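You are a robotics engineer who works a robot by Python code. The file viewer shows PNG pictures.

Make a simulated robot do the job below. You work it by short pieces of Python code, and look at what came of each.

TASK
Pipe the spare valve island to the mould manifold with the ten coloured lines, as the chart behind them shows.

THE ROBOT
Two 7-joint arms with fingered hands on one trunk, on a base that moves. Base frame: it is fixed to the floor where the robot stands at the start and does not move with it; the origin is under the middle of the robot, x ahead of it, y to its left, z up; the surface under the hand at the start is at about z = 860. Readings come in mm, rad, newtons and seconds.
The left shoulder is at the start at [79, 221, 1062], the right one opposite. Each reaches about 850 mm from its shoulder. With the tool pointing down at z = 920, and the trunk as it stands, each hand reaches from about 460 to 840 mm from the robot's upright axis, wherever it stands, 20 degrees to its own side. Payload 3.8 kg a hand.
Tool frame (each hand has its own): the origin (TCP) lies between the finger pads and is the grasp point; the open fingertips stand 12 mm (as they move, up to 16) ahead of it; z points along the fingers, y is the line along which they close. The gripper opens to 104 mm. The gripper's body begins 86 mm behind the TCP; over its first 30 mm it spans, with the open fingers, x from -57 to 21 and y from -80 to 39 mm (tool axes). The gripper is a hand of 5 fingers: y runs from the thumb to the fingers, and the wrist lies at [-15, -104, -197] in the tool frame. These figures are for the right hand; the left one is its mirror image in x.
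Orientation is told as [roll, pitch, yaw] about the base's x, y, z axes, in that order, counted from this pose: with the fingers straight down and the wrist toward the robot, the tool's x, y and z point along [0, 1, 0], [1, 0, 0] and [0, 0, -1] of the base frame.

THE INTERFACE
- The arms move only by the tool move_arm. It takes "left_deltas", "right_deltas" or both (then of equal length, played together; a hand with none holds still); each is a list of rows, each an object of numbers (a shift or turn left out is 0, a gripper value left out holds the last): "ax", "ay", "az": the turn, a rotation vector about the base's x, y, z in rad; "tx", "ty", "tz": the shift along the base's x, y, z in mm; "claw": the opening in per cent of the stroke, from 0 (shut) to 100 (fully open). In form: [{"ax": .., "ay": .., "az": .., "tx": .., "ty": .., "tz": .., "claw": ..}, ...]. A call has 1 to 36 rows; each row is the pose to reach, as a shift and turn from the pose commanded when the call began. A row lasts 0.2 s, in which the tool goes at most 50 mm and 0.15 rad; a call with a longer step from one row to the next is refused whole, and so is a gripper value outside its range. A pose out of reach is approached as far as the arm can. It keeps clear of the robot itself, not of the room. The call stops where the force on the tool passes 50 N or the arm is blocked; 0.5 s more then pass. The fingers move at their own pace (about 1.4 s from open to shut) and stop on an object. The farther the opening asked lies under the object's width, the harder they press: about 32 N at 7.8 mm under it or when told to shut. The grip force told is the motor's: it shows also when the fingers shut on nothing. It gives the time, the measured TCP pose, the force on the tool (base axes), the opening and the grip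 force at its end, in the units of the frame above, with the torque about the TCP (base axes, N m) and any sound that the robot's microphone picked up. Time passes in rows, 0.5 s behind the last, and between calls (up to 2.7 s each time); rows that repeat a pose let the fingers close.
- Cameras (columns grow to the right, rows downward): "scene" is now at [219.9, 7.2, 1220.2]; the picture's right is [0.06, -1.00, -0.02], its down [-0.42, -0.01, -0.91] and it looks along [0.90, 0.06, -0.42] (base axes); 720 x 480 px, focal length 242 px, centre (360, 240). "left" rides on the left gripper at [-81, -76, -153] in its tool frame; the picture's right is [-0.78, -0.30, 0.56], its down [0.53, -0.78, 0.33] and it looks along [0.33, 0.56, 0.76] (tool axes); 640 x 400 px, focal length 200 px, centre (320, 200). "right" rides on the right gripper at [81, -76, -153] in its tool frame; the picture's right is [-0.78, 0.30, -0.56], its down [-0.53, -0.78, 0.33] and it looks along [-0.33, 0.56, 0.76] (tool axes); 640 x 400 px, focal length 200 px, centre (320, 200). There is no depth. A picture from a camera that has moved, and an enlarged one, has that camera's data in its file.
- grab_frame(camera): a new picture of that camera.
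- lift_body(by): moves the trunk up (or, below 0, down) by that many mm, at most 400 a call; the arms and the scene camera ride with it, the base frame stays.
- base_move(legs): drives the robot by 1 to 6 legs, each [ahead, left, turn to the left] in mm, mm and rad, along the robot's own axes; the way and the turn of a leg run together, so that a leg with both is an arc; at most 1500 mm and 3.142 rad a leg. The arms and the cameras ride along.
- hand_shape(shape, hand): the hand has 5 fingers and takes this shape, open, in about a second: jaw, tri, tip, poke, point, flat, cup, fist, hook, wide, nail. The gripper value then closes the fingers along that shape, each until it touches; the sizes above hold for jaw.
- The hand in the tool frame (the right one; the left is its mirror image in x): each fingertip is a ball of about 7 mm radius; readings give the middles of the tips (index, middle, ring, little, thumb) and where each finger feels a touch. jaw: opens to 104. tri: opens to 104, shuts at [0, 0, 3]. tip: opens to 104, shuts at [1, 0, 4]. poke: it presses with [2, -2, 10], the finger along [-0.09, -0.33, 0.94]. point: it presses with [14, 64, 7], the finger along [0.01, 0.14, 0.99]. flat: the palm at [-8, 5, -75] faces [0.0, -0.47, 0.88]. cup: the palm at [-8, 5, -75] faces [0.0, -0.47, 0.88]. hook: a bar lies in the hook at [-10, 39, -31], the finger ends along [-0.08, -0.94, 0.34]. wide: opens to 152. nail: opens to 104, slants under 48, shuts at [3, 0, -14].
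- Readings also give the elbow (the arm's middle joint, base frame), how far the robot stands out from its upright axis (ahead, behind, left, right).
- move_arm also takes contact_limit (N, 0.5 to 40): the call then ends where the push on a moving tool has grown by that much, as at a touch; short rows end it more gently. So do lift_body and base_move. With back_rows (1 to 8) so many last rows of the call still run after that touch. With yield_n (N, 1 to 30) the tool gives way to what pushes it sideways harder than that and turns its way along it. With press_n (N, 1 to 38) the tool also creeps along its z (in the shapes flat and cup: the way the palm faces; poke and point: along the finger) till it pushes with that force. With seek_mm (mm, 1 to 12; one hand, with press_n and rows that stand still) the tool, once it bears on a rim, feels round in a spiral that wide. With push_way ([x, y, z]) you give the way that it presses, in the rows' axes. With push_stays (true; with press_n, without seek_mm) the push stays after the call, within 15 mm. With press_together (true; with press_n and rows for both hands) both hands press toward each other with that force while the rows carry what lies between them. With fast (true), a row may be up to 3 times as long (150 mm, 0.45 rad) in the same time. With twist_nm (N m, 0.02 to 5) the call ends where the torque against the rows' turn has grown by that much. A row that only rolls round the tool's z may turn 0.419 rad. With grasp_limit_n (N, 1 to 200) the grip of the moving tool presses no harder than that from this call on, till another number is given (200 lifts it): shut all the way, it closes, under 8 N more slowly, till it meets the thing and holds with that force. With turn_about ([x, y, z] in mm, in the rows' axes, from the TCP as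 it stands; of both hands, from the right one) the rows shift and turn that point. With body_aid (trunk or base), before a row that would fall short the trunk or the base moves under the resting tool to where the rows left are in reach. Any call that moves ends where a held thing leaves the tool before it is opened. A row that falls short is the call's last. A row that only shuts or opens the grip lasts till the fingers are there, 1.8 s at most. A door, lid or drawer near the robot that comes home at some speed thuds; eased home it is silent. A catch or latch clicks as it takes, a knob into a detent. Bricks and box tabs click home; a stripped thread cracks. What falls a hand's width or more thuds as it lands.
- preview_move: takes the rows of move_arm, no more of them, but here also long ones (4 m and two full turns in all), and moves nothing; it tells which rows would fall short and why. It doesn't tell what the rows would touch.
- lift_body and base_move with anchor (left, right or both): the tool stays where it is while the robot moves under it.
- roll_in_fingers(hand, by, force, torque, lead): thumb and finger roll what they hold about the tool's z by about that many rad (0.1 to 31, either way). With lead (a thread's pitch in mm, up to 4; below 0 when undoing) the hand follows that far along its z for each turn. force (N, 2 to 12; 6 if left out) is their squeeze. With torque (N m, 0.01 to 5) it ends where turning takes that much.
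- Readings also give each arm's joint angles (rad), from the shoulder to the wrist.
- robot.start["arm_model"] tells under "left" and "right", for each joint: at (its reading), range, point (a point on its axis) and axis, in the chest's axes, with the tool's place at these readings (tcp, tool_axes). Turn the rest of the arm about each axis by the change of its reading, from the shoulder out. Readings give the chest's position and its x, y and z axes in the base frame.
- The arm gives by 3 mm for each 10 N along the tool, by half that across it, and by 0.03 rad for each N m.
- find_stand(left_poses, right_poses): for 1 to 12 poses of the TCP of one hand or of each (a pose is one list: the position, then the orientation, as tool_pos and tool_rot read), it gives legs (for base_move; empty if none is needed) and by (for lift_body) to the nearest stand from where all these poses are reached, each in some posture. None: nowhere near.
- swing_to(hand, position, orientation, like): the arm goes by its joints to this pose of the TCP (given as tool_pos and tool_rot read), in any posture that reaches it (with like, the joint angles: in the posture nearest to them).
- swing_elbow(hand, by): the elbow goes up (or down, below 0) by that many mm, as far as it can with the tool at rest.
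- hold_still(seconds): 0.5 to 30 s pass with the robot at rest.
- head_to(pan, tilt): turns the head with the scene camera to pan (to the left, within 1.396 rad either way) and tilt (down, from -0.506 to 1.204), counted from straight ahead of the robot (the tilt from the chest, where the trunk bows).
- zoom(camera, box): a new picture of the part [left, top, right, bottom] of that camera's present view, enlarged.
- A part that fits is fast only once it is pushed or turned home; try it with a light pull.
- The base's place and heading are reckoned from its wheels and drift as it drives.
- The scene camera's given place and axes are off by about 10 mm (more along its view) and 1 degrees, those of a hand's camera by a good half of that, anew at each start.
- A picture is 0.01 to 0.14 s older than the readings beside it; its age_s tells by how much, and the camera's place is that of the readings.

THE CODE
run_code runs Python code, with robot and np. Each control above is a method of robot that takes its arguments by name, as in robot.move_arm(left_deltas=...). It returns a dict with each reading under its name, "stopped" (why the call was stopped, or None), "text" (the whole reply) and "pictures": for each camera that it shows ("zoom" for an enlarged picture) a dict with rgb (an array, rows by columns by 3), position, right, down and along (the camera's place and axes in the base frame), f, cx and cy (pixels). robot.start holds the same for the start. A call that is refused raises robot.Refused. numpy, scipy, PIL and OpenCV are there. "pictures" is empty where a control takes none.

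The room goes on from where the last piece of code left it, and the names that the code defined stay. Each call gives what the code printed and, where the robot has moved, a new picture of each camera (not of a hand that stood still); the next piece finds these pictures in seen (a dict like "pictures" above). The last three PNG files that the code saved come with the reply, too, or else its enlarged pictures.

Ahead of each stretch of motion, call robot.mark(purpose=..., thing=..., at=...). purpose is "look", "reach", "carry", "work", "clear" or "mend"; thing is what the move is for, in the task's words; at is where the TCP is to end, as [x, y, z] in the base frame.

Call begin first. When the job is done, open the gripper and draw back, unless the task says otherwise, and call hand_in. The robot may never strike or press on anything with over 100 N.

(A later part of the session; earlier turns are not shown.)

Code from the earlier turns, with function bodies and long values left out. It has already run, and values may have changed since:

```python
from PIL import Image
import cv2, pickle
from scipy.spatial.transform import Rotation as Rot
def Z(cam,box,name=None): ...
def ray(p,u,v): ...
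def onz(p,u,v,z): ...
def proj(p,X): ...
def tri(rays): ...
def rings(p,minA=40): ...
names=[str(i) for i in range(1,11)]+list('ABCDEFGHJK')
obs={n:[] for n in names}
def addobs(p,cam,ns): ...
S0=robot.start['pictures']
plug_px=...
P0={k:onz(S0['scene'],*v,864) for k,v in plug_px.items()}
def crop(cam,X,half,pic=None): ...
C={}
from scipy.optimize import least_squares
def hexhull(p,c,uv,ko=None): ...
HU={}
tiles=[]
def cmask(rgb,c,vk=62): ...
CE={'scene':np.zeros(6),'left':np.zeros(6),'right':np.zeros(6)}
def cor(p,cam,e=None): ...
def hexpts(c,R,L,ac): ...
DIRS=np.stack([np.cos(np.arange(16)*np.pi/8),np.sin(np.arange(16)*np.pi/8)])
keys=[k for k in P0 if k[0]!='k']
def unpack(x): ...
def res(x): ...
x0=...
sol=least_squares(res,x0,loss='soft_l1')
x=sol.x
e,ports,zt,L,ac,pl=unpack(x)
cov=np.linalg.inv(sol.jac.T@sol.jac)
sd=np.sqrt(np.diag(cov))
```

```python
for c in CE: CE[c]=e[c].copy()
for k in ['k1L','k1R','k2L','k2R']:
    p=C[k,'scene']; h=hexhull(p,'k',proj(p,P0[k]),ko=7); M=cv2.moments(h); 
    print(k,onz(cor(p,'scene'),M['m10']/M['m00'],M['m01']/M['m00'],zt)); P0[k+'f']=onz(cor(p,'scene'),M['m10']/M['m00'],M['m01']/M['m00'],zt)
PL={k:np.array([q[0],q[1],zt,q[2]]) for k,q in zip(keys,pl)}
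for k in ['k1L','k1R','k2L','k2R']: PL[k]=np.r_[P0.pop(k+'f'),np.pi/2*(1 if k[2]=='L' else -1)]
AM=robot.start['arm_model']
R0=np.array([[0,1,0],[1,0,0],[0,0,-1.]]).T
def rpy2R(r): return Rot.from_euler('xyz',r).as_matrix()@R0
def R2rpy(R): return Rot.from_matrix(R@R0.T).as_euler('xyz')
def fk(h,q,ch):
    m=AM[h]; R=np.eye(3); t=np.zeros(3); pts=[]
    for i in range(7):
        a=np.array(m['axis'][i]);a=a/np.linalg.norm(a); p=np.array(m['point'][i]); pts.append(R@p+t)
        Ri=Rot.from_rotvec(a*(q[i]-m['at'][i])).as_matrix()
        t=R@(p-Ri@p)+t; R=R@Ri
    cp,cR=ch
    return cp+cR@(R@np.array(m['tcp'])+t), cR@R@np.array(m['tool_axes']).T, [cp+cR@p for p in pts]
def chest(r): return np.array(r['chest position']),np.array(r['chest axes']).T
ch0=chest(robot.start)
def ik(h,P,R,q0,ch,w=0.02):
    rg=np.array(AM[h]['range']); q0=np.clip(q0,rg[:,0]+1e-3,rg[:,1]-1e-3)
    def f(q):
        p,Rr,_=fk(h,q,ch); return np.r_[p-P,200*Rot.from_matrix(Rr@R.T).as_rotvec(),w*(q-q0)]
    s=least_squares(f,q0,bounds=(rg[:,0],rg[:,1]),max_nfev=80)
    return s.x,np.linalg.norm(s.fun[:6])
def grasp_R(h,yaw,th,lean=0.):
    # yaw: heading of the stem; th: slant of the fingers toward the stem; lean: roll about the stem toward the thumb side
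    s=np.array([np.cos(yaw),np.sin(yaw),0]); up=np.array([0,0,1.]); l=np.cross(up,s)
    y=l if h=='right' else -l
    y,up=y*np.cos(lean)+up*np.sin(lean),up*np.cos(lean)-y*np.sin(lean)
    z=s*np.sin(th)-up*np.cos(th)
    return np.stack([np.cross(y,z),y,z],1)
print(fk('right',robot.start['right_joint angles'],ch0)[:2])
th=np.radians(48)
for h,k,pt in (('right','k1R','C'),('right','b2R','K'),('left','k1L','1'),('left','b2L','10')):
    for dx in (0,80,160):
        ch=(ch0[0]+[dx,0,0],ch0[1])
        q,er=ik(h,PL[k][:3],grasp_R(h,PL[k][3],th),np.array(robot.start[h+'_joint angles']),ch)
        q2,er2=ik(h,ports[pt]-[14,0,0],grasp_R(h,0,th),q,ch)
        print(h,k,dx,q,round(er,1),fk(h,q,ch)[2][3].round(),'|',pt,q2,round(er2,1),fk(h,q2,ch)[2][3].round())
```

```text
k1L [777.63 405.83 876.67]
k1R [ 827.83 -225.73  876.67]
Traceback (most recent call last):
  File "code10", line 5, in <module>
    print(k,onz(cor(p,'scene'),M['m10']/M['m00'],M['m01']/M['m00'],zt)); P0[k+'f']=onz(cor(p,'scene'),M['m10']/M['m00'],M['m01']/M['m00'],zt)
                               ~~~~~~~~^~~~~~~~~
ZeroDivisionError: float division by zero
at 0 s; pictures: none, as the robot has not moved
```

```python
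man={'k1L':((118,100),(181,102)),'r1L':((417,102),(484,103)),'y1L':((716,100),(783,102)),'b1L':((1009,101),(1083,104)),'y2L':((1310,101),(1385,105)),'g1L':((101,302),(190,303)),'k2L':((394,301),(491,303)),'r2L':((693,303),(795,304)),'g2L':((991,300),(1099,302)),'b2L':((1295,301),(1408,305)),'k1R':((192,502),(124,501)),'r1R':((493,504),(420,502)),'y1R':((793,504),(718,502)),'b1R':((1103,504),(1017,500)),'y2R':((1408,510),(1303,496)),'g1R':((206,705),(107,702)),'k2R':((513,706),(404,703)),'r2R':((812,705),(698,701)),'g2R':((1122,706),(994,699)),'b2R':((1429,707),(1294,696))}
PL={k:np.array([q[0],q[1],zt,q[2]]) for k,q in zip(keys,pl)}
for k in list(P0):
    if k.endswith('f'): del P0[k]
for k,(a,b) in man.items():
    p=cor(C[k,'scene'],'scene'); A,B=[onz(p,(u%300)*2.4,(v%200)*2.4,zt) for u,v in (a,b)]
    d=(A-B); l=np.linalg.norm(d); d/=l
    if k[0]=='k': PL[k]=np.r_[A-26*d,np.arctan2(d[1],d[0])]; print(k,PL[k],l)
    else: print(k,round(l,1),round((A-PL[k][:3])@d,1),round(np.cross(d,A-PL[k][:3])[2],1),np.degrees(np.arctan2(d[1],d[0])-PL[k][3]).round(1))
AM=robot.start['arm_model']
R0=np.array([[0,1,0],[1,0,0],[0,0,-1.]]).T
def rpy2R(r): return Rot.from_euler('xyz',r).as_matrix()@R0
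def R2rpy(R): return Rot.from_matrix(R@R0.T).as_euler('xyz')
def fk(h,q,ch):
    m=AM[h]; R=np.eye(3); t=np.zeros(3); pts=[]
    for i in range(7):
        a=np.array(m['axis'][i]);a=a/np.linalg.norm(a); p=np.array(m['point'][i]); pts.append(R@p+t)
        Ri=Rot.from_rotvec(a*(q[i]-m['at'][i])).as_matrix()
        t=R@(p-Ri@p)+t; R=R@Ri
    cp,cR=ch
    return cp+cR@(R@np.array(m['tcp'])+t), cR@R@np.array(m['tool_axes']).T, [cp+cR@p for p in pts]
def chest(r): return np.array(r['chest position']),np.array(r['chest axes']).T
ch0=chest(robot.start)
def ik(h,P,R,q0,ch,w=0.02):
    rg=np.array(AM[h]['range']); q0=np.clip(q0,rg[:,0]+1e-3,rg[:,1]-1e-3)
    def f(q):
        p,Rr,_=fk(h,q,ch); return np.r_[p-P,200*Rot.from_matrix(Rr@R.T).as_rotvec(),w*(q-q0)]
    s=least_squares(f,q0,bounds=(rg[:,0],rg[:,1]),max_nfev=80)
    return s.x,np.linalg.norm(s.fun[:6])
def grasp_R(h,yaw,th,lean=0.):
    s=np.array([np.cos(yaw),np.sin(yaw),0]); up=np.array([0,0,1.]); l=np.cross(up,s)
    y=l if h=='right' else -l
    y,up=y*np.cos(lean)+up*np.sin(lean),up*np.cos(lean)-y*np.sin(lean)
    z=s*np.sin(th)-up*np.cos(th)
    return np.stack([np.cross(y,z),y,z],1)
print(fk('right',robot.start['right_joint angles'],ch0)[:2])
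th=np.radians(48)
for h,k,pt in (('right','k1R','C'),('right','b2R','K'),('left','k1L','1'),('left','b2L','10')):
    for dx in (0,80,160):
        ch=(ch0[0]+[dx,0,0],ch0[1])
        q,er=ik(h,PL[k][:3],grasp_R(h,PL[k][3],th),np.array(robot.start[h+'_joint angles']),ch)
        q2,er2=ik(h,ports[pt]-[14,0,0],grasp_R(h,0,th),q,ch)
        print(h,k,dx,q,round(er,1),fk(h,q,ch)[2][3].round(),'|',pt,q2,round(er2,1),fk(h,q2,ch)[2][3].round())
```

```text
k1L [827.82 437.37 876.67   1.55] 47.914708691681675
r1L 47.5 26.1 1.2 0.0
y1L 48.2 26.7 1.1 -0.4
b1L 47.7 26.5 0.9 -0.2
y2L 46.8 26.9 0.5 0.7
g1L 48.1 27.4 0.4 -0.1
k2L [557.83 325.08 876.67   1.59] 47.475809784246316
r2L 47.1 27.4 0.3 0.4
g2L 47.1 27.5 0.1 0.9
b2L 47.8 28.0 0.3 0.3
k1R [ 830.26 -227.39  876.67   -1.56] 45.993614894483386
r1R 46.3 26.7 -0.2 -0.2
y1R 46.7 26.8 -0.2 1.1
b1R 46.4 27.0 -0.3 -1.7
y2R 46.4 26.5 0.1 -2.6
g1R 48.3 27.1 -0.5 -0.6
k2R [ 571.03 -341.29  876.67   -1.56] 47.18788010140642
r2R 47.0 27.0 -0.3 -0.9
g2R 47.3 27.5 -0.2 -1.3
b2R 46.2 26.9 -0.1 -2.3
(array([ 458.69, -187.19, 1242.38]), array([[ 0.,  1., -0.],
       [ 1., -0.,  0.],
       [ 0., -0., -1.]]))
right k1R 0 [ 1.75 -0.08 -1.65  0.19 -2.49  0.99 -2.86] 26.5 [ 366. -166. 1040.] | C [ 1.9  -0.01 -2.57  0.2  -2.86 -0.75 -2.16] 13.7 [ 371. -201. 1060.]
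right k1R 80 [ 1.87  0.25 -1.83  0.92 -2.4   1.35 -2.59] 0.0 [ 448. -264. 1069.] | C [ 2.29  0.27 -2.54  1.09 -2.81 -0.38 -2.31] 0.0 [ 424. -282. 1170.]
right k1R 160 [ 1.9   0.49 -1.81  1.44 -2.46  1.58 -2.42] 0.0 [ 508. -334. 1078.] | C [ 2.48  0.45 -2.55  1.57 -2.75 -0.15 -2.42] 0.0 [ 465. -332. 1210.]
right b2R 0 [ 1.96  0.96 -1.86  2.3  -2.5   1.91 -2.18] 0.0 [ 268. -443. 1081.] | K [ 1.89  0.32 -2.47  0.19 -2.86 -0.94 -2.41] 30.7 [ 361. -296. 1058.]
right b2R 80 [ 2.16  0.94 -2.07  2.51 -2.34  2.01 -1.94] 11.8 [ 345. -441. 1113.] | K [ 2.21  0.59 -2.57  0.85 -2.86 -0.79 -2.5 ] 2.0 [ 399. -370. 1135.]
right b2R 160 [ 2.35  0.6  -2.25  2.51 -1.91  2.01 -1.56] 58.4 [ 467. -365. 1174.] | K [ 2.4   0.91 -2.57  1.36 -2.86 -0.58 -2.69] 28.7 [ 413. -440. 1146.]
left k1L 0 [ 1.67  0.21 -0.86  0.19  0.07 -0.79 -0.05] 19.7 [ 368.  261. 1040.] | 1 [ 1.74  0.44 -0.98  0.19  1.94 -1.03 -2.35] 42.4 [ 353.  323. 1057.]
left k1L 80 [ 1.43  0.61 -0.95  1.02  0.21 -1.22  0.06] 0.0 [400. 368. 983.] | 1 [ 1.57  0.67 -0.8   0.63  1.8  -1.18 -2.14] 0.0 [ 398.  386. 1022.]
left k1L 160 [ 1.37  0.92 -1.07  1.52  0.33 -1.38  0.23] 0.0 [422. 439. 989.] | 1 [ 1.38  1.08 -0.92  1.26  2.   -1.   -1.93] 0.0 [ 389.  468. 1011.]
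left b2L 0 [ 1.45  1.39 -1.34  2.35  0.44 -1.69  0.63] 0.0 [ 156.  504. 1039.] | 10 [ 1.78  0.03 -1.25  0.19  2.   -0.8  -2.01] 12.8 [ 371.  203. 1060.]
left b2L 80 [ 0.24  0.25  0.07  2.51 -0.46 -1.81 -0.52] 24.5 [186. 296. 779.] | 10 [ 1.24  0.03 -0.17  1.1   0.74 -1.23 -1.66] 0.0 [419. 225. 927.]
left b2L 160 [ 1.08  1.45 -0.97  2.51  0.61 -2.01  0.69] 80.3 [ 293.  509. 1034.] | 10 [ 1.38  0.66 -0.97  1.58  1.25 -0.87 -1.11] 0.0 [468. 381. 973.]
at 0 s; pictures: none, as the robot has not moved
```

```python
robot.mark(purpose='reach',thing='plugs of the far black line',at=[830,-227,877])
r=robot.hand_shape(shape='tip',hand='right')
r=robot.hand_shape(shape='tip',hand='left')
print(r['text'])
```

```text
time: 1.8
left_tool_pos: [544.5, 266.4, 1216.9]
left_tool_rot: [0.001, 0.0, 0.0]
left_wrist_force: [0.7, 0.4, -1.3]
left_moment: [-0.02, 0.0, -0.04]
left_grip_width: 103.4
left_gripper_force: 0.1
left_shape: tip
left_fingertips: [[0.3, 57.6, 2.9], [8.9, -2.5, -42.4], [24.3, -8.9, -49.9], [36.2, -9.8, -54.5], [0.2, -58.6, 2.2]]
left_joint angles: [2.087, 0.731, -0.803, 1.422, 1.187, -2.011, 0.497]
left_elbow: [295.9, 401.7, 1146.3]
right_tool_pos: [459.9, -186.1, 1242.6]
right_tool_rot: [-0.001, 0.0, 0.0]
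right_wrist_force: [0.5, 0.2, -0.3]
right_moment: [-0.02, -0.01, -0.01]
right_grip_width: 104.1
right_gripper_force: 0.0
right_shape: tip
right_fingertips: [[0.3, 58.5, 1.9], [-9.6, -3.0, -47.2], [-25.0, -6.1, -55.3], [-35.4, -8.2, -61.8], [0.3, -60.9, 2.1]]
right_joint angles: [2.386, 0.768, -1.08, 1.632, -1.602, 2.011, -2.297]
right_elbow: [262.5, -405.8, 1196.7]
trunk travel left (down, up): [-150.0, 306.0]
robot x, y, heading: [3.1, -2.1, 0.003]
stands out: [613.0, 316.0, 478.0, 483.0]
chest position: [39.4, 0.7, 1071.2]
chest axes: [[0.97, 0.0, -0.243], [0.0, 1.0, 0.0], [0.243, 0.0, 0.97]]
head pan, tilt: [0.066, 0.188]
at 2 s; pictures: scene
```

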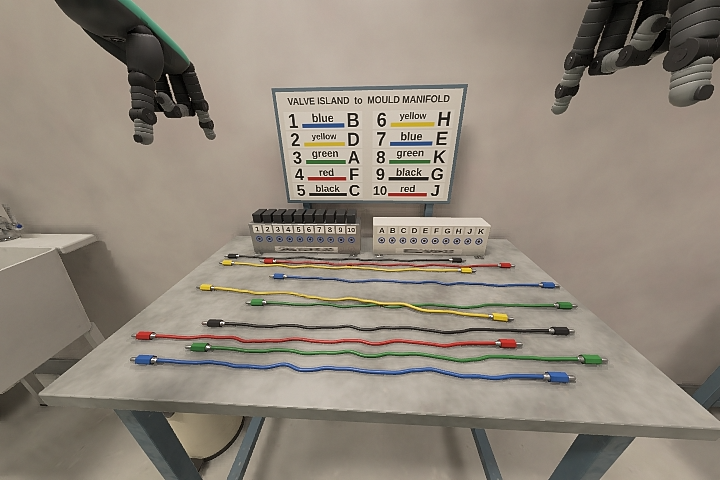

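```python
pa=Z('scene',[520,0,720,133],'a.png'); pb=Z('scene',[70,0,310,160],'b.png')
gl=robot.grab_frame(camera='left')['pictures']['left']; gr=robot.grab_frame(camera='right')['pictures']['right']
Image.fromarray(np.vstack([gl['rgb'],gr['rgb']])).save('c.png')
r=robot.grab_frame(camera='scene'); print(r['text'])
```

```text
taken
at 2 s; pictures: a.png, b.png, c.png
```

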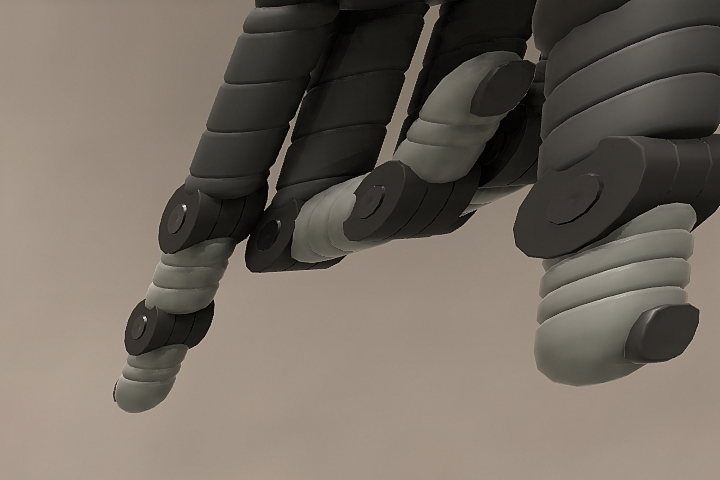

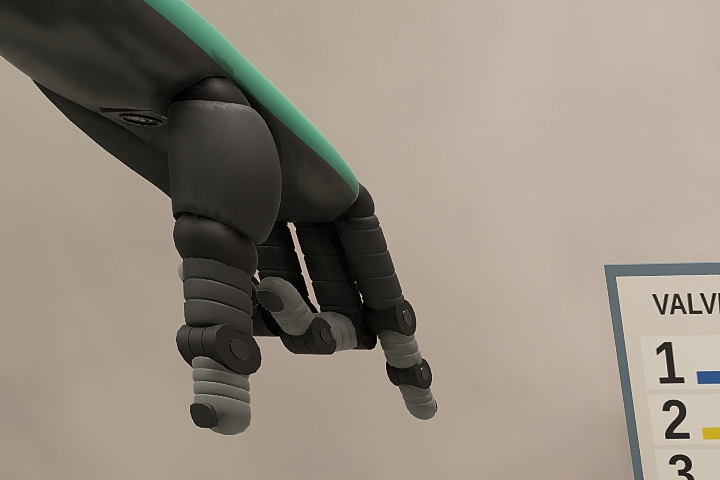

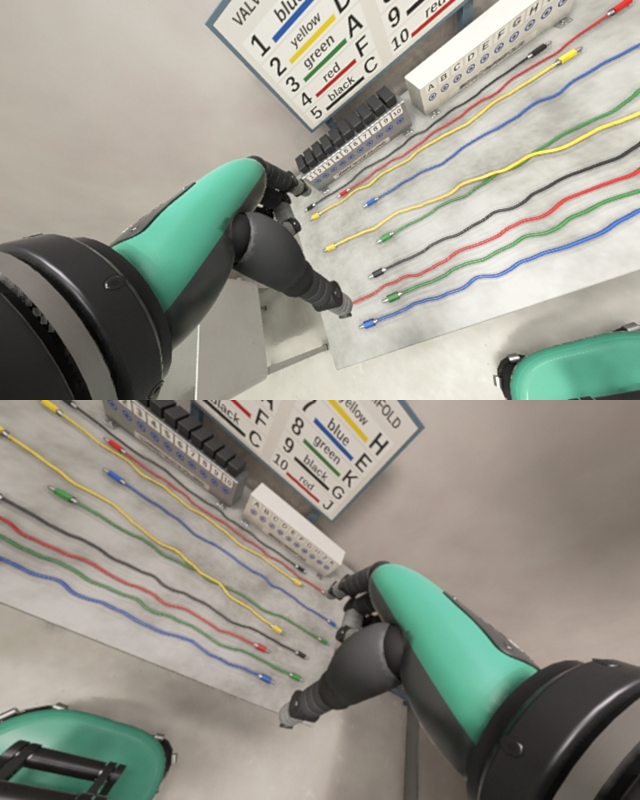

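```python
TH=np.radians(47)
def onplane(p,u,v,P,n):
    o,d=ray(p,u,v); return o+d*((P-o)@n)/(d@n)
tp=np.array([459.9,-186.1,1242.6]); pa_c=cor(pa,'scene')
for nm,uv,xt in (('idx tip',(141,388),0.3),('thumb tip',(585,335),0.3),('mid PIP',(266,236),-3),('mid DIP',(371,200),-3),('idx PIP',(178,216),12)):
    X=onplane(pa_c,*uv,tp+R0@[xt,0,0],R0[:,0]); print(nm,R0.T@(X-tp))
print(proj(pa_c,tp+R0@[0.3,58.5,1.9]),proj(pa_c,tp+R0@[0.3,-60.9,2.1]))
def margin(h,q):
    rg=np.array(AM[h]['range']); return np.minimum(q-rg[:,0],rg[:,1]-q).min()
qp=np.array([1.45,0.9,-1.0,1.5,0.3,-1.4,0.2]); qi=np.array([1.45,0.7,-0.9,1.2,1.7,-1.1,-1.8])
def ik2(h,P,R,q0,ch):
    # keep the elbow high enough over the table
    rg=np.array(AM[h]['range']); q0=np.clip(q0,rg[:,0]+1e-3,rg[:,1]-1e-3)
    def f(q):
        p,Rr,pts=fk(h,q,ch); return np.r_[p-P,200*Rot.from_matrix(Rr@R.T).as_rotvec(),0.02*(q-q0),0.05*max(0,980-pts[3][2])]
    s=least_squares(f,q0,bounds=(rg[:,0]+.03,rg[:,1]-.03),max_nfev=40) if margin(h,q0)>.03 else least_squares(f,q0,bounds=(rg[:,0],rg[:,1]),max_nfev=40)
    return s.x,np.linalg.norm(s.fun[:6])
for dx in (40,65,90,120):
    ch=(ch0[0]+[dx,25,0],ch0[1]); out=[]
    for k in ('k1L','k2L','r2L','g2L','b2L','k1R','r1R','k2R','r2R','g2R','b2R'):
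        h='left' if k[2]=='L' else 'right'
        q,er=ik2(h,PL[k][:3],grasp_R(h,PL[k][3],TH),qp,ch); out.append(f'{k}:{er:.0f}(q4 {q[3]:.2f})')
    for n in ('1','10','A','K'):
        h='left' if n.isdigit() else 'right'
        q,er=ik2(h,ports[n]-[14,0,0],grasp_R(h,0,TH),qi,ch); out.append(f'{n}:{er:.0f}(q4 {q[3]:.2f})')
    print(dx,' '.join(out))
```

```text
idx tip [ 0.3  60.07 -1.32]
thumb tip [  0.3  -54.86  -2.76]
mid PIP [ -3.    34.63 -33.91]
mid DIP [ -3.     6.25 -35.32]
idx PIP [ 12.    47.52 -41.04]
[140.93 399.93] [609.12 363.2 ]
40 k1L:0(q4 0.65) k2L:0(q4 2.16) r2L:0(q4 2.30) g2L:0(q4 2.37) b2L:3(q4 2.48) k1R:0(q4 0.49) r1R:0(q4 0.88) k2R:0(q4 2.15) r2R:0(q4 2.22) g2R:0(q4 2.37) b2R:0(q4 2.47) 1:11(q4 0.19) 10:0(q4 0.68) A:0(q4 0.65) K:10(q4 0.19)
65 k1L:0(q4 0.92) k2L:0(q4 2.25) r2L:0(q4 2.39) g2L:0(q4 2.45) b2L:21(q4 2.48) k1R:0(q4 0.83) r1R:0(q4 1.09) k2R:0(q4 2.24) r2R:0(q4 2.31) g2R:0(q4 2.46) b2R:14(q4 2.48) 1:0(q4 0.51) 10:0(q4 0.94) A:0(q4 0.92) K:0(q4 0.54)
90 k1L:0(q4 1.12) k2L:0(q4 2.35) r2L:0(q4 2.47) g2L:11(q4 2.48) b2L:39(q4 2.48) k1R:0(q4 1.05) r1R:0(q4 1.26) k2R:0(q4 2.33) r2R:0(q4 2.40) g2R:13(q4 2.48) b2R:30(q4 2.48) 1:0(q4 0.83) 10:0(q4 1.14) A:0(q4 1.12) K:0(q4 0.85)
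120 k1L:0(q4 1.32) k2L:0(q4 2.45) r2L:20(q4 2.48) g2L:30(q4 2.48) b2L:59(q4 2.48) k1R:0(q4 1.25) r1R:0(q4 1.43) k2R:0(q4 2.44) r2R:2(q4 2.48) g2R:34(q4 2.48) b2R:49(q4 2.48) 1:0(q4 1.07) 10:0(q4 1.33) A:0(q4 1.31) K:0(q4 1.09)
at 2 s; pictures: none, as the robot has not moved
```

```python
def ortho(cam,xr,yr,z,s=2.0,grid=50,tile=120,fn=None,pic=None,cf=None):
    cf=cf or (lambda p:cor(p,cam))
    full=pic or robot.grab_frame(camera=cam)['pictures'][cam]; H,W=full['rgb'].shape[:2]
    xs=xr[1]-(np.arange(int((xr[1]-xr[0])*s))+.5)/s; ys=yr[1]-(np.arange(int((yr[1]-yr[0])*s))+.5)/s
    G=np.stack(list(np.meshgrid(xs,ys,indexing='ij'))+[np.full((len(xs),len(ys)),z)],-1)
    uv=proj(cf(full),G); out=np.zeros(G.shape,np.uint8); th_=tile*H/W
    ok=(uv[...,0]>0)&(uv[...,0]<W)&(uv[...,1]>0)&(uv[...,1]<H)
    ti=np.floor(uv[...,0]/(tile-4)).astype(int); tj=np.floor(uv[...,1]/(th_-4)).astype(int)
    for i,j in set(zip(ti[ok].tolist(),tj[ok].tolist())):
        l=min(max(i*(tile-4)-2,0),W-tile); t=min(max(j*(th_-4)-2,0),H-th_)
        p=Z(cam,[l,t,l+tile,t+th_]); q=proj(cf(p),G).astype(np.float32)-.5
        m=ok&(ti==i)&(tj==j); out[m]=cv2.remap(p['rgb'],q[...,0],q[...,1],cv2.INTER_LINEAR)[m]
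    if grid:
        for x in range(int(np.ceil(xr[0]/grid))*grid,int(xr[1]),grid):
            v=int((xr[1]-x)*s); out[v:v+1,::3]=255; cv2.putText(out,str(x),(2,v-2),0,0.4,(255,255,255),1)
        for y in range(int(np.ceil(yr[0]/grid))*grid,int(yr[1]),grid):
            u=int((yr[1]-y)*s); out[::3,u:u+1]=255; cv2.putText(out,str(y),(u+2,out.shape[0]-4),0,0.4,(255,255,255),1)
    if fn: Image.fromarray(out).save(fn)
    return out
o=ortho('scene',(400,900),(-470,520),zt-3,s=1.6,fn='a.png')
o=ortho('left',(740,890),(230,480),zt-3,s=4,grid=10,tile=100,fn='b.png')
o=ortho('right',(740,890),(-400,-150),zt-3,s=4,grid=10,tile=100,fn='c.png')
```

```text
at 2 s; pictures: a.png, b.png, c.png
```

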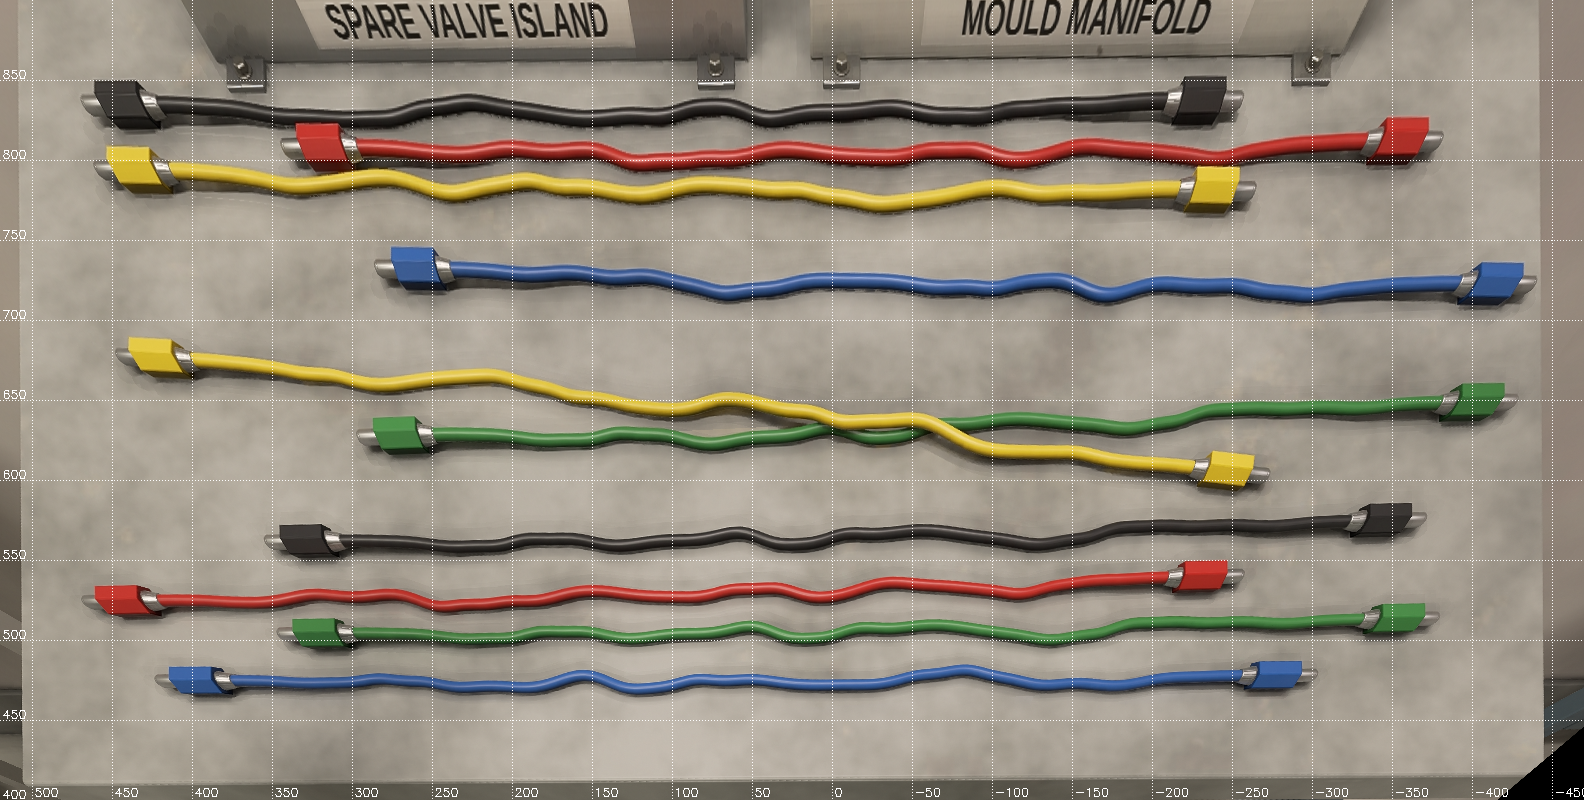

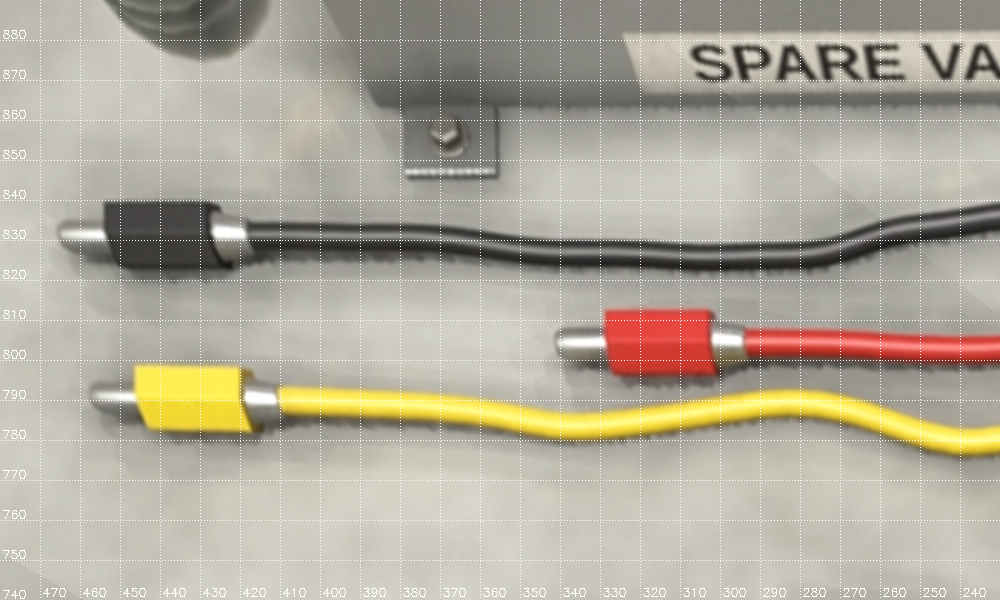

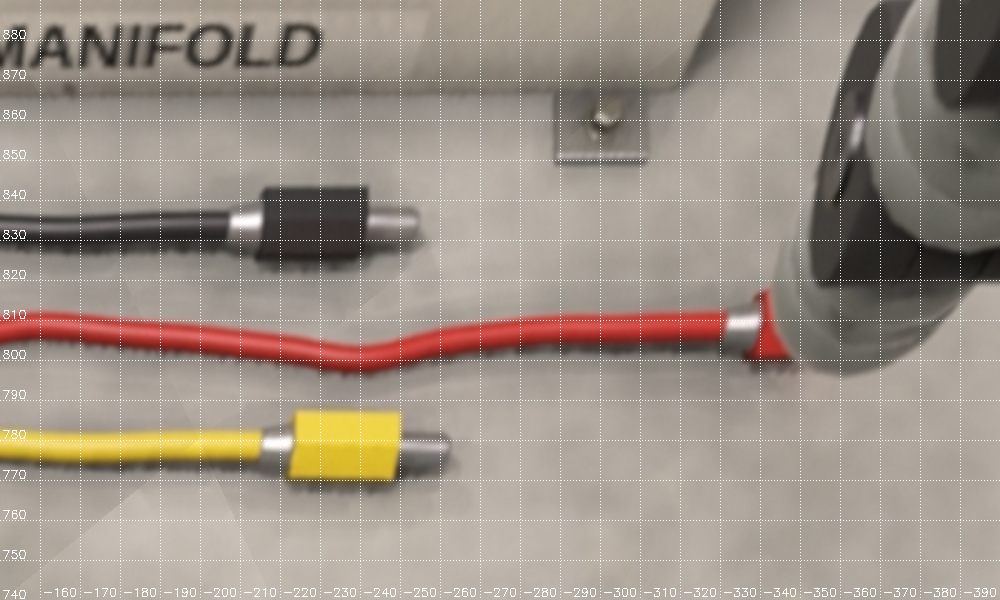

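```python
ch=(ch0[0]+[70,25,0],ch0[1])
for h,P,k in (('right',[740,-215,1010],'k1R'),('right',[700,-215,1060],'k1R'),('left',[740,420,1000],'y1L')):
    qs=np.array(robot.start[h+'_joint angles'])
    q,er=ik2(h,np.array(P,float),grasp_R(h,PL[k][3],TH),qp,ch)
    print(h,q,er)
    for t in np.linspace(0,1,9):
        p,R,pts=fk(h,qs+(q-qs)*t,ch); print('  ',p.round(),pts[5].round(),pts[3].round())
pc=Z('scene',[260,75,480,222]); pcl=Z('left',[200,0,480,175]); 
Image.fromarray(pc['rgb']).save('a.png');Image.fromarray(pcl['rgb']).save('b.png')
```

```text
right [ 1.86  0.52 -1.36  1.43  0.56 -1.78  0.37] 0.0001521400445346332
   [ 529. -162. 1242.] [ 424. -177. 1440.] [ 332. -379. 1197.]
   [ 547.  -36. 1254.] [ 462. -165. 1415.] [ 347. -372. 1186.]
   [ 546.   53. 1316.] [ 497. -154. 1387.] [ 360. -364. 1174.]
   [ 572.   73. 1399.] [ 529. -141. 1355.] [ 372. -357. 1161.]
   [ 648.   29. 1449.] [ 558. -129. 1320.] [ 383. -349. 1147.]
   [ 748.  -51. 1417.] [ 583. -117. 1282.] [ 393. -341. 1131.]
   [ 818. -131. 1301.] [ 604. -106. 1241.] [ 402. -333. 1115.]
   [ 817. -188. 1145.] [ 621.  -94. 1199.] [ 409. -324. 1098.]
   [ 740. -215. 1010.] [ 634.  -82. 1156.] [ 415. -316. 1080.]
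right [ 1.83  0.55 -1.18  1.56  0.5  -1.95  0.27] 0.0003234353040114888
   [ 529. -162. 1242.] [ 424. -177. 1440.] [ 332. -379. 1197.]
   [ 543.  -31. 1262.] [ 454. -166. 1418.] [ 346. -373. 1186.]
   [ 529.   57. 1334.] [ 482. -154. 1393.] [ 359. -366. 1173.]
   [ 542.   70. 1429.] [ 507. -142. 1366.] [ 371. -360. 1160.]
   [ 606.   15. 1489.] [ 530. -130. 1337.] [ 381. -353. 1145.]
   [ 702.  -71. 1464.] [ 550. -118. 1306.] [ 391. -346. 1129.]
   [ 774. -150. 1350.] [ 568. -106. 1274.] [ 399. -339. 1113.]
   [ 775. -197. 1193.] [ 583.  -94. 1240.] [ 406. -331. 1095.]
   [ 700. -215. 1060.] [ 594.  -82. 1206.] [ 411. -324. 1077.]
left [ 1.55  0.78 -0.93  1.5   0.36 -1.64  0.05] 0.00015239493250602778
   [ 614.  292. 1217.] [ 510.  307. 1414.] [ 366.  426. 1143.]
   [ 641.  307. 1189.] [ 534.  304. 1386.] [ 370.  427. 1128.]
   [ 664.  323. 1160.] [ 556.  301. 1355.] [ 373.  428. 1112.]
   [ 684.  340. 1131.] [ 576.  299. 1323.] [ 375.  429. 1097.]
   [ 700.  357. 1103.] [ 593.  296. 1289.] [ 376.  430. 1081.]
   [ 714.  375. 1076.] [ 607.  294. 1255.] [ 376.  431. 1065.]
   [ 725.  391. 1049.] [ 619.  291. 1219.] [ 375.  433. 1049.]
   [ 734.  406. 1024.] [ 628.  289. 1183.] [ 372.  434. 1034.]
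   [ 740.  420. 1000.] [ 635.  287. 1146.] [ 369.  435. 1019.]
at 2 s; pictures: a.png, b.png
```

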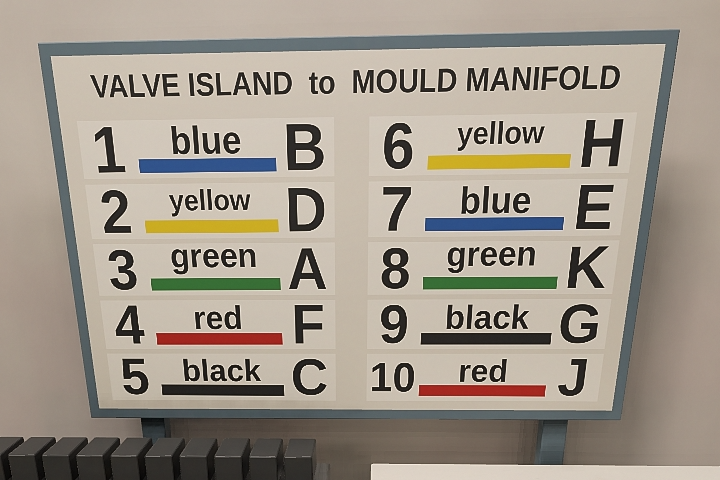

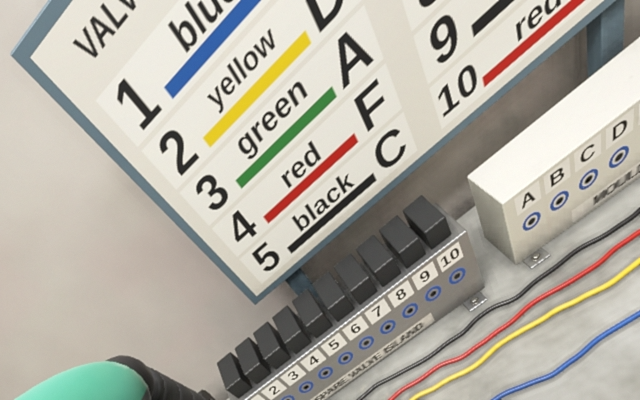

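```python
for a,b in (((91,417),(255,303)),((38,44),(10,53))):
    print(tri([ray(cor(pc,'scene'),*a),ray(cor(pcl,'left'),*b)]))
robot.mark(purpose='reach',thing='plugs of the far black and yellow lines',at=[740,-215,1010])
r=robot.base_move(legs=[[70,25,0]])
print(r['text'])
```

```text
(array([ 951.04,  289.02, 1008.85]), [1.2, 1.2])
(array([ 951.68,  289.52, 1322.3 ]), [0.7, 0.7])
time: 3.7
left_tool_pos: [617.4, 291.7, 1217.6]
left_tool_rot: [0.001, 0.0, 0.0]
left_wrist_force: [-0.9, 0.0, 0.5]
left_moment: [0.01, 0.02, -0.02]
left_grip_width: 103.8
left_gripper_force: 0.0
left_shape: tip
left_fingertips: [[0.3, 57.7, 2.2], [8.8, -3.8, -46.7], [25.4, -6.7, -54.7], [35.6, -8.2, -61.9], [-0.5, -60.2, 1.3]]
left_joint angles: [2.087, 0.73, -0.803, 1.422, 1.187, -2.011, 0.496]
left_elbow: [368.1, 425.5, 1143.2]
right_tool_pos: [532.9, -162.1, 1242.1]
right_tool_rot: [-0.001, 0.0, 0.0]
right_wrist_force: [-0.2, -0.3, -0.6]
right_moment: [0.0, -0.04, 0.04]
right_grip_width: 104.1
right_gripper_force: 0.1
right_shape: tip
right_fingertips: [[0.3, 58.5, 1.9], [-9.6, -3.0, -47.2], [-25.0, -6.1, -55.3], [-35.4, -8.2, -61.8], [0.3, -60.9, 2.1]]
right_joint angles: [2.386, 0.766, -1.08, 1.632, -1.602, 2.011, -2.297]
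right_elbow: [335.3, -380.8, 1196.6]
trunk travel left (down, up): [-150.0, 306.0]
robot x, y, heading: [73.1, 18.2, 0.004]
stands out: [613.0, 366.0, 478.0, 483.0]
chest position: [112.1, 25.2, 1072.1]
chest axes: [[0.9701, -0.0002, -0.2427], [0.0002, 1.0, 0.0001], [0.2427, -0.0001, 0.9701]]
head pan, tilt: [0.066, 0.188]
at 4 s; pictures: scene, right, left
```

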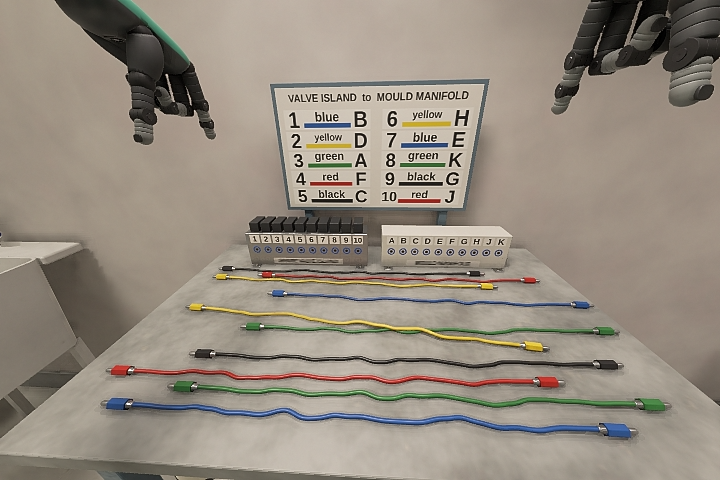

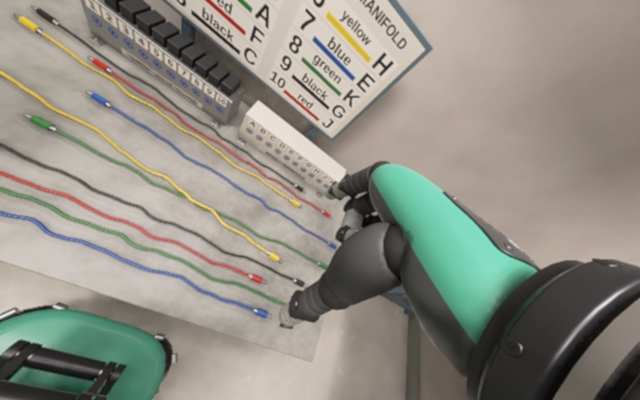

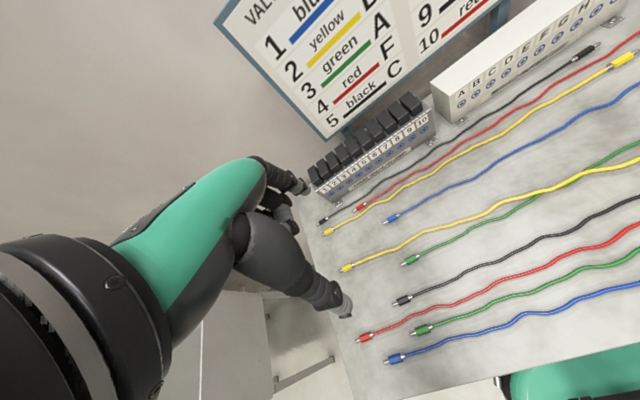

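```python
STATE={'i':0}; ST={0:robot.start}
OB=[]  # (state,cam,kind,name,picmeta,data)
def meta(p): return {k:v for k,v in p.items() if k!='rgb'}
for n in names:
    for cam,p,u,v in obs[n]: OB.append((0,cam,'port',n,meta(p),np.array([u,v])))
for (k,cam),h in HU.items(): OB.append((0,cam,'plug',k,meta(C[k,cam]),(h@DIRS).max(0)))
def zoom_at(cam,full,X,mm,minpx=None):
    q=cor(full,cam); d=np.asarray(X)-q['position']; w=d@q['along']
    if w<20: return None
    u,v=proj(q,X); H,W=full['rgb'].shape[:2]
    if not(3<u<W-3 and 3<v<H-3): return None
    hw=max(mm*full['f']/w*np.linalg.norm(d)/w,minpx or W/24); hw=min(hw,W/2); hh=hw*H/W
    u=min(max(u,hw),W-hw); v=min(max(v,hh),H-hh)
    return Z(cam,[u-hw,v-hh,u+hw,v+hh])
def collect(r,cams=('scene','left','right'),plugs=(),skip=()):
    STATE['i']+=1; s=STATE['i']; ST[s]={k:v for k,v in r.items() if k!='pictures'}
    for cam in cams:
        full=robot.grab_frame(camera=cam)['pictures'][cam]; got=[]
        for n in names:
            if n in skip: continue
            p=zoom_at(cam,full,ports[n],45)
            if p is None: continue
            q=cor(p,cam); uv=proj(q,ports[n]); t=np.linspace(0,6.28,24)
            ring=proj(q,ports[n]+9.6*np.stack([0*t,np.cos(t),np.sin(t)],1)).astype(np.float32); e0=cv2.fitEllipse(ring)
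            off=np.array(e0[0])-uv; pitchpx=np.linalg.norm(proj(q,ports[n]+[0,31.5,0])-uv)
            rs=[x for x in rings(p) if np.hypot(x[0]-uv[0],x[1]-uv[1])<0.42*pitchpx and 0.8<x[3]/max(e0[1])<1.2 and 0.75<x[2]/min(e0[1])<1.25]
            if rs and min(e0[1])/max(e0[1])>0.3:
                OB.append((s,cam,'port',n,meta(p),np.array(rs[0][:2])-off)); got.append(n)
        for k in plugs:
            p=zoom_at(cam,full,PL[k][:3],50)
            if p is None: continue
            q=cor(p,cam); h=hexhull(p,k[0],proj(q,PL[k][:3]),ko=3)
            if h is None: continue
            pr=(proj(q,hexpts(PL[k][:3],Rot.from_euler('z',PL[k][3]).as_matrix(),L,ac))@DIRS).max(0); ms=(h@DIRS).max(0)
            wp=pr[:8]+pr[8:]; wm=ms[:8]+ms[8:]
            if np.abs(wm/wp-1).max()<0.12: OB.append((s,cam,'plug',k,meta(p),ms)); got.append(k)
        print(s,cam,' '.join(got))
collect(r,plugs=keys)
ch=chest(r); RS=r
Rk=grasp_R('right',PL['k1R'][3],TH,np.radians(10))
P=np.array([770,-205,990.]); q,er=ik2('right',P,Rk,qp,ch); print(q,er)
robot.mark(purpose='reach',thing='right plug of the far black line',at=P.tolist())
try:
    r=robot.swing_to(hand='right',position=P.tolist(),orientation=R2rpy(Rk).tolist(),like=q.tolist()); print(r['text'])
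except robot.Refused as ex: print('refused',ex)
```

```text
1 scene 1 2 3 4 5 6 7 8 9 10 A B C D E F G H J K r1L y1L b1L y2L g1L r2L g2L b2L r1R y1R b1R y2R g1R r2R g2R b2R
1 left 1 2 3 4 5 6 7 8 9 10 A B C D E F r1L y1L b1L y2L g1L r2L g2L b2L y1R
1 right 1 2 3 4 5 6 7 8 9 10 A B C D E F G H J K r1L y1L b1L g1L r1R y1R b1R y2R g1R r2R b2R
[ 1.83  0.51 -1.45  1.43  0.44 -1.67  0.54] 0.0008662172557650647
time: 8.6
left_tool_pos: [617.1, 291.7, 1217.6]
left_tool_rot: [0.001, 0.0, 0.0]
left_wrist_force: [-0.1, -0.6, 0.5]
left_moment: [-0.02, 0.02, 0.01]
left_grip_width: 103.8
left_gripper_force: 0.0
left_shape: tip
left_fingertips: [[0.3, 57.7, 2.2], [8.8, -3.8, -46.7], [25.4, -6.7, -54.7], [35.6, -8.2, -61.9], [-0.5, -60.2, 1.3]]
left_joint angles: [2.084, 0.731, -0.803, 1.424, 1.187, -2.009, 0.497]
left_elbow: [367.8, 425.8, 1143.8]
right_tool_pos: [768.7, -205.0, 990.0]
right_tool_rot: [-0.819, -0.171, 0.009]
right_wrist_force: [0.1, 0.0, -0.9]
right_moment: [0.0, -0.02, 0.01]
right_grip_width: 104.1
right_gripper_force: 0.0
right_shape: tip
right_fingertips: [[0.3, 58.5, 1.9], [-9.6, -3.0, -47.2], [-25.0, -6.1, -55.3], [-35.4, -8.2, -61.8], [0.3, -60.9, 2.1]]
right_joint angles: [1.873, 0.513, -1.501, 1.426, 0.482, -1.651, 0.571]
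right_elbow: [419.7, -315.6, 1079.9]
trunk travel left (down, up): [-150.0, 306.0]
robot x, y, heading: [73.0, 18.1, 0.004]
stands out: [767.0, 366.0, 479.0, 408.0]
chest position: [111.3, 26.0, 1072.2]
chest axes: [[0.9703, -0.0002, -0.2417], [0.0002, 1.0, -0.0001], [0.2417, 0.0, 0.9703]]
head pan, tilt: [0.066, 0.188]
at 9 s; pictures: scene, right, 205_zoom.png, 206_zoom.png, 207_zoom.png
```

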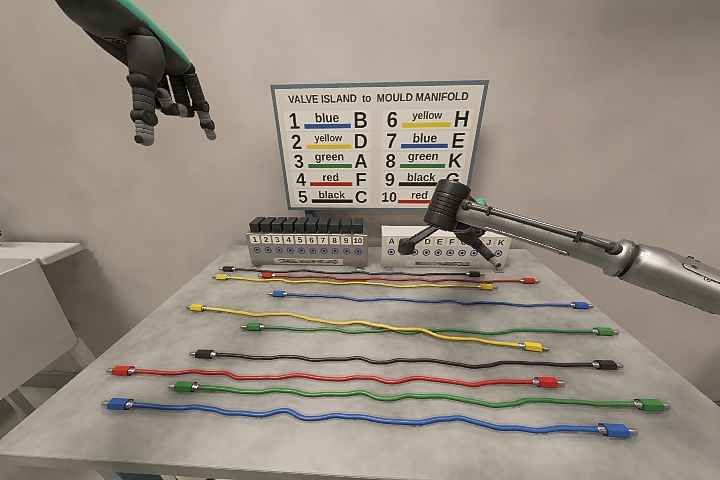

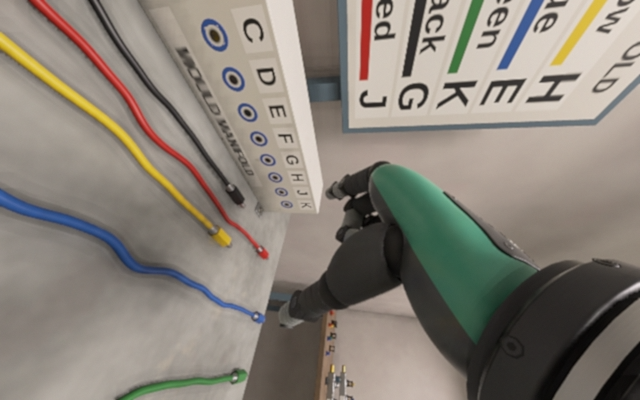

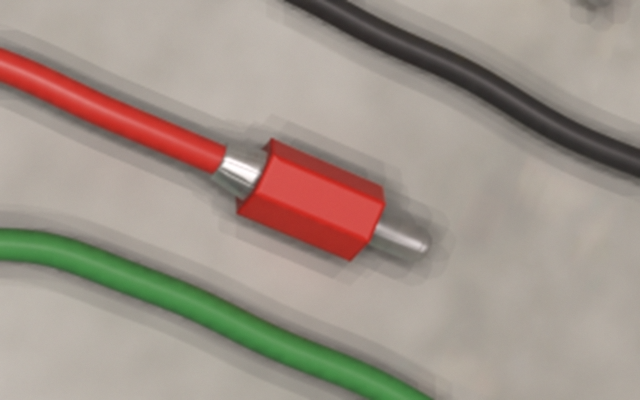

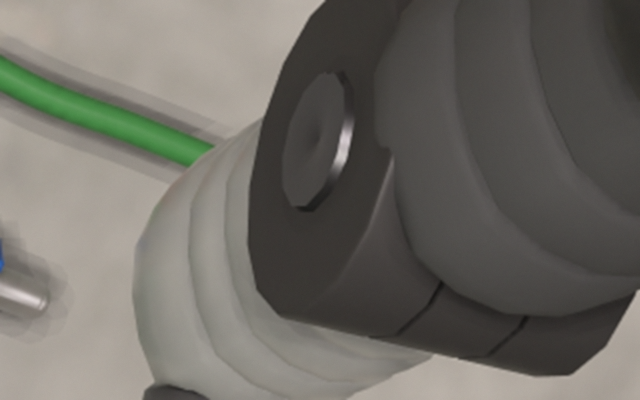

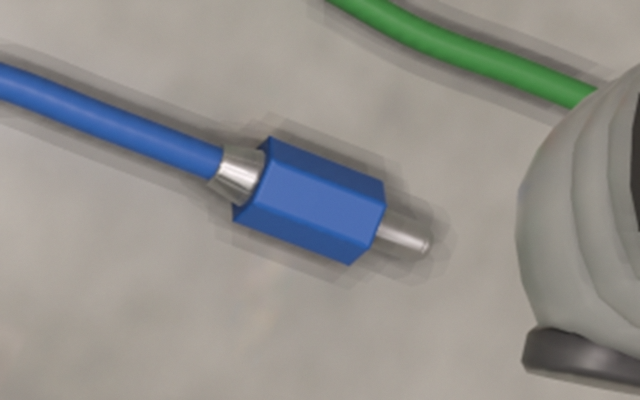

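```python
collect(r,cams=('right',),plugs=keys)
from scipy.sparse import lil_matrix
CAMS=('scene','left','right')
PAR={'zp':919.2,'pitch':31.5,'zt':zt,'L':L,'ac':ac,'blk':x[23:29].copy()}
ZT_PRIOR=[868,8]
def bundle(verbose=True,use=None):
    global ports,zt,L,ac
    ob=[o for o in OB if use is None or use(o)]
    pk=sorted({o[3] for o in ob if o[2]=='plug'}); vw=sorted({(o[0],o[1]) for o in ob})
    sc=np.array([1,1,1,.001,.001,.001])
    x0=np.r_[np.concatenate([CE[c]/sc for c in CAMS]),PAR['zp'],PAR['pitch'],PAR['zt'],PAR['L'],PAR['ac'],PAR['blk'],np.zeros(3),np.concatenate([PL0[k][[0,1,3]] for k in pk]),np.concatenate([VE.get(v,np.zeros(6))/sc for v in vw])]
    i0=32; i1=i0+3*len(pk)
    G={}
    for o in ob: G.setdefault((o[0],o[1]),[]).append(o)
    def mkports(x):
        b=x[23:29].reshape(2,3); s=(4.5-np.arange(10))*x[19]
        return np.vstack([np.stack([b[j,0]-s*np.sin(b[j,2]),b[j,1]+s*np.cos(b[j,2]),np.full(10,x[18])],1) for j in range(2)])
    a6=np.arange(6)*np.pi/3; HX=np.array([[s/2,np.cos(t)/2,np.sin(t)/2] for s in(-1,1) for t in a6])
    pre={}
    for v,os_ in G.items():
        po=[o for o in os_ if o[2]=='port']; pg=[o for o in os_ if o[2]=='plug']
        pre[v]=(os_[0][4],[names.index(o[3]) for o in po],np.array([(o[5]-[o[4]['cx'],o[4]['cy']])/o[4]['f'] for o in po]).reshape(-1,2),
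                [pk.index(o[3]) for o in pg],np.array([(o[5]-np.array([o[4]['cx'],o[4]['cy']])@DIRS)/o[4]['f'] for o in pg]).reshape(-1,16))
    def f(x):
        P=mkports(x); pl=x[i0:i1].reshape(-1,3); H=HX*[x[21],x[22],x[22]]
        c,s=np.cos(pl[:,2:3]),np.sin(pl[:,2:3])
        HP=np.stack([pl[:,0:1]+c*H[:,0]-s*H[:,1],pl[:,1:2]+s*H[:,0]+c*H[:,1],x[20]+0*c+H[:,2]],-1)
        r=[]
        for j,v in enumerate(vw):
            p,ip,up,ig,ug=pre[v]; ci=CAMS.index(v[1]); ev=x[i1+6*j:i1+6*j+6]
            q=cor(p,v[1],(x[6*ci:6*ci+6]+ev)*sc); R=np.stack([q['right'],q['down'],q['along']],1); pos=q['position']
            if v[0]==0:
                Rz=Rot.from_euler('z',x[31]*.001).as_matrix(); R=Rz@R; pos=Rz@pos+[x[29],x[30],0]
            if ip: d=(P[ip]-pos)@R; r.append(((d[:,:2]/d[:,2:]-up)*240/0.08).ravel())
            if ig: d=(HP[ig]-pos)@R; r.append(((((d[...,:2]/d[...,2:])@DIRS).max(1)-ug)*240/0.4).ravel())
            r.append(ev/[.5,.5,.5,1.2,1.2,1.2])
        r+=[x[0:3]/[6,6,10],x[3:6]/12,x[6:9]/3.5,x[9:12]/7,x[12:15]/3.5,x[15:18]/7,x[29:32]/[2,2,2],[(x[20]-ZT_PRIOR[0])/ZT_PRIOR[1]]]
        return np.concatenate(r)
    sol=least_squares(f,x0,loss='soft_l1',max_nfev=25); x=sol.x
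    sd=np.sqrt(np.diag(np.linalg.pinv(sol.jac.T@sol.jac)))
    for i,c in enumerate(CAMS): CE[c]=x[6*i:6*i+6]*sc
    PAR.update(zp=x[18],pitch=x[19],zt=x[20],L=x[21],ac=x[22],blk=x[23:29].copy()); zt,L,ac=x[20:23]
    ports=dict(zip(names,mkports(x)))
    for k,q in zip(pk,x[i0:i1].reshape(-1,3)):
        PL0[k]=np.array([q[0],q[1],zt,q[2]])
        if k not in MOVED: PL[k]=PL0[k].copy()
    for j,v in enumerate(vw): VE[v]=x[i1+6*j:i1+6*j+6]*sc
    if verbose:
        print(x[:18].reshape(3,6),'\n',sd[:18].reshape(3,6)); print(x[18:32],'\n',sd[18:32],'rms',np.sqrt(np.mean(sol.fun**2)).round(2))
        for v in vw[-8:]: print(v,VE[v]/sc)
VE={}; MOVED=set(); PL0={k:v.copy() for k,v in PL.items()}
import time; t0=time.time(); bundle(); print(time.time()-t0)
Z('scene',[390,170,540,270],'a.png'); Z('left',[440,0,640,125],'b.png'); Z('right',[180,140,380,265],'c.png');
```

```text
2 right C D E F G H J K r1R y1R
[[ -2.72  -3.38 -10.72  -6.9    5.74  -2.72]
 [  1.4    3.23  -0.97  11.56   3.78  -4.78]
 [  3.21   1.     3.88   4.7    1.33   1.12]] 
 [[2.95 3.41 3.35 1.23 2.94 1.57]
 [3.01 3.34 2.87 2.36 1.61 2.56]
 [2.8  2.76 3.15 2.35 1.49 2.38]]
[ 918.07   31.53  875.57   24.86   14.86  866.4   220.59    0.01  868.77 -153.82    0.01    0.96    0.87    0.09] 
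 [5.   0.27 5.31 0.24 0.16 4.46 3.68 0.   4.58 3.1  0.   0.82 0.72 0.92] rms 0.6
(0, 'left') [ 0.15 -0.07  0.24  0.02 -0.06 -0.44]
(0, 'right') [-0.82 -0.11  0.15 -0.22 -0.88  0.83]
(0, 'scene') [ 0.1   0.   -0.03  0.1   0.03  0.05]
(1, 'left') [-0.03  0.16 -0.42 -0.17  0.3   0.74]
(1, 'right') [-0.99 -0.74  1.    1.07  0.67 -1.2 ]
(1, 'scene') [ 0.    0.11 -0.11 -0.41 -0.06 -0.09]
(2, 'right') [ 4.97  3.09 -1.47 -0.6   0.42 -0.31]
4.793574810028076
at 9 s; pictures: a.png, b.png, c.png
```

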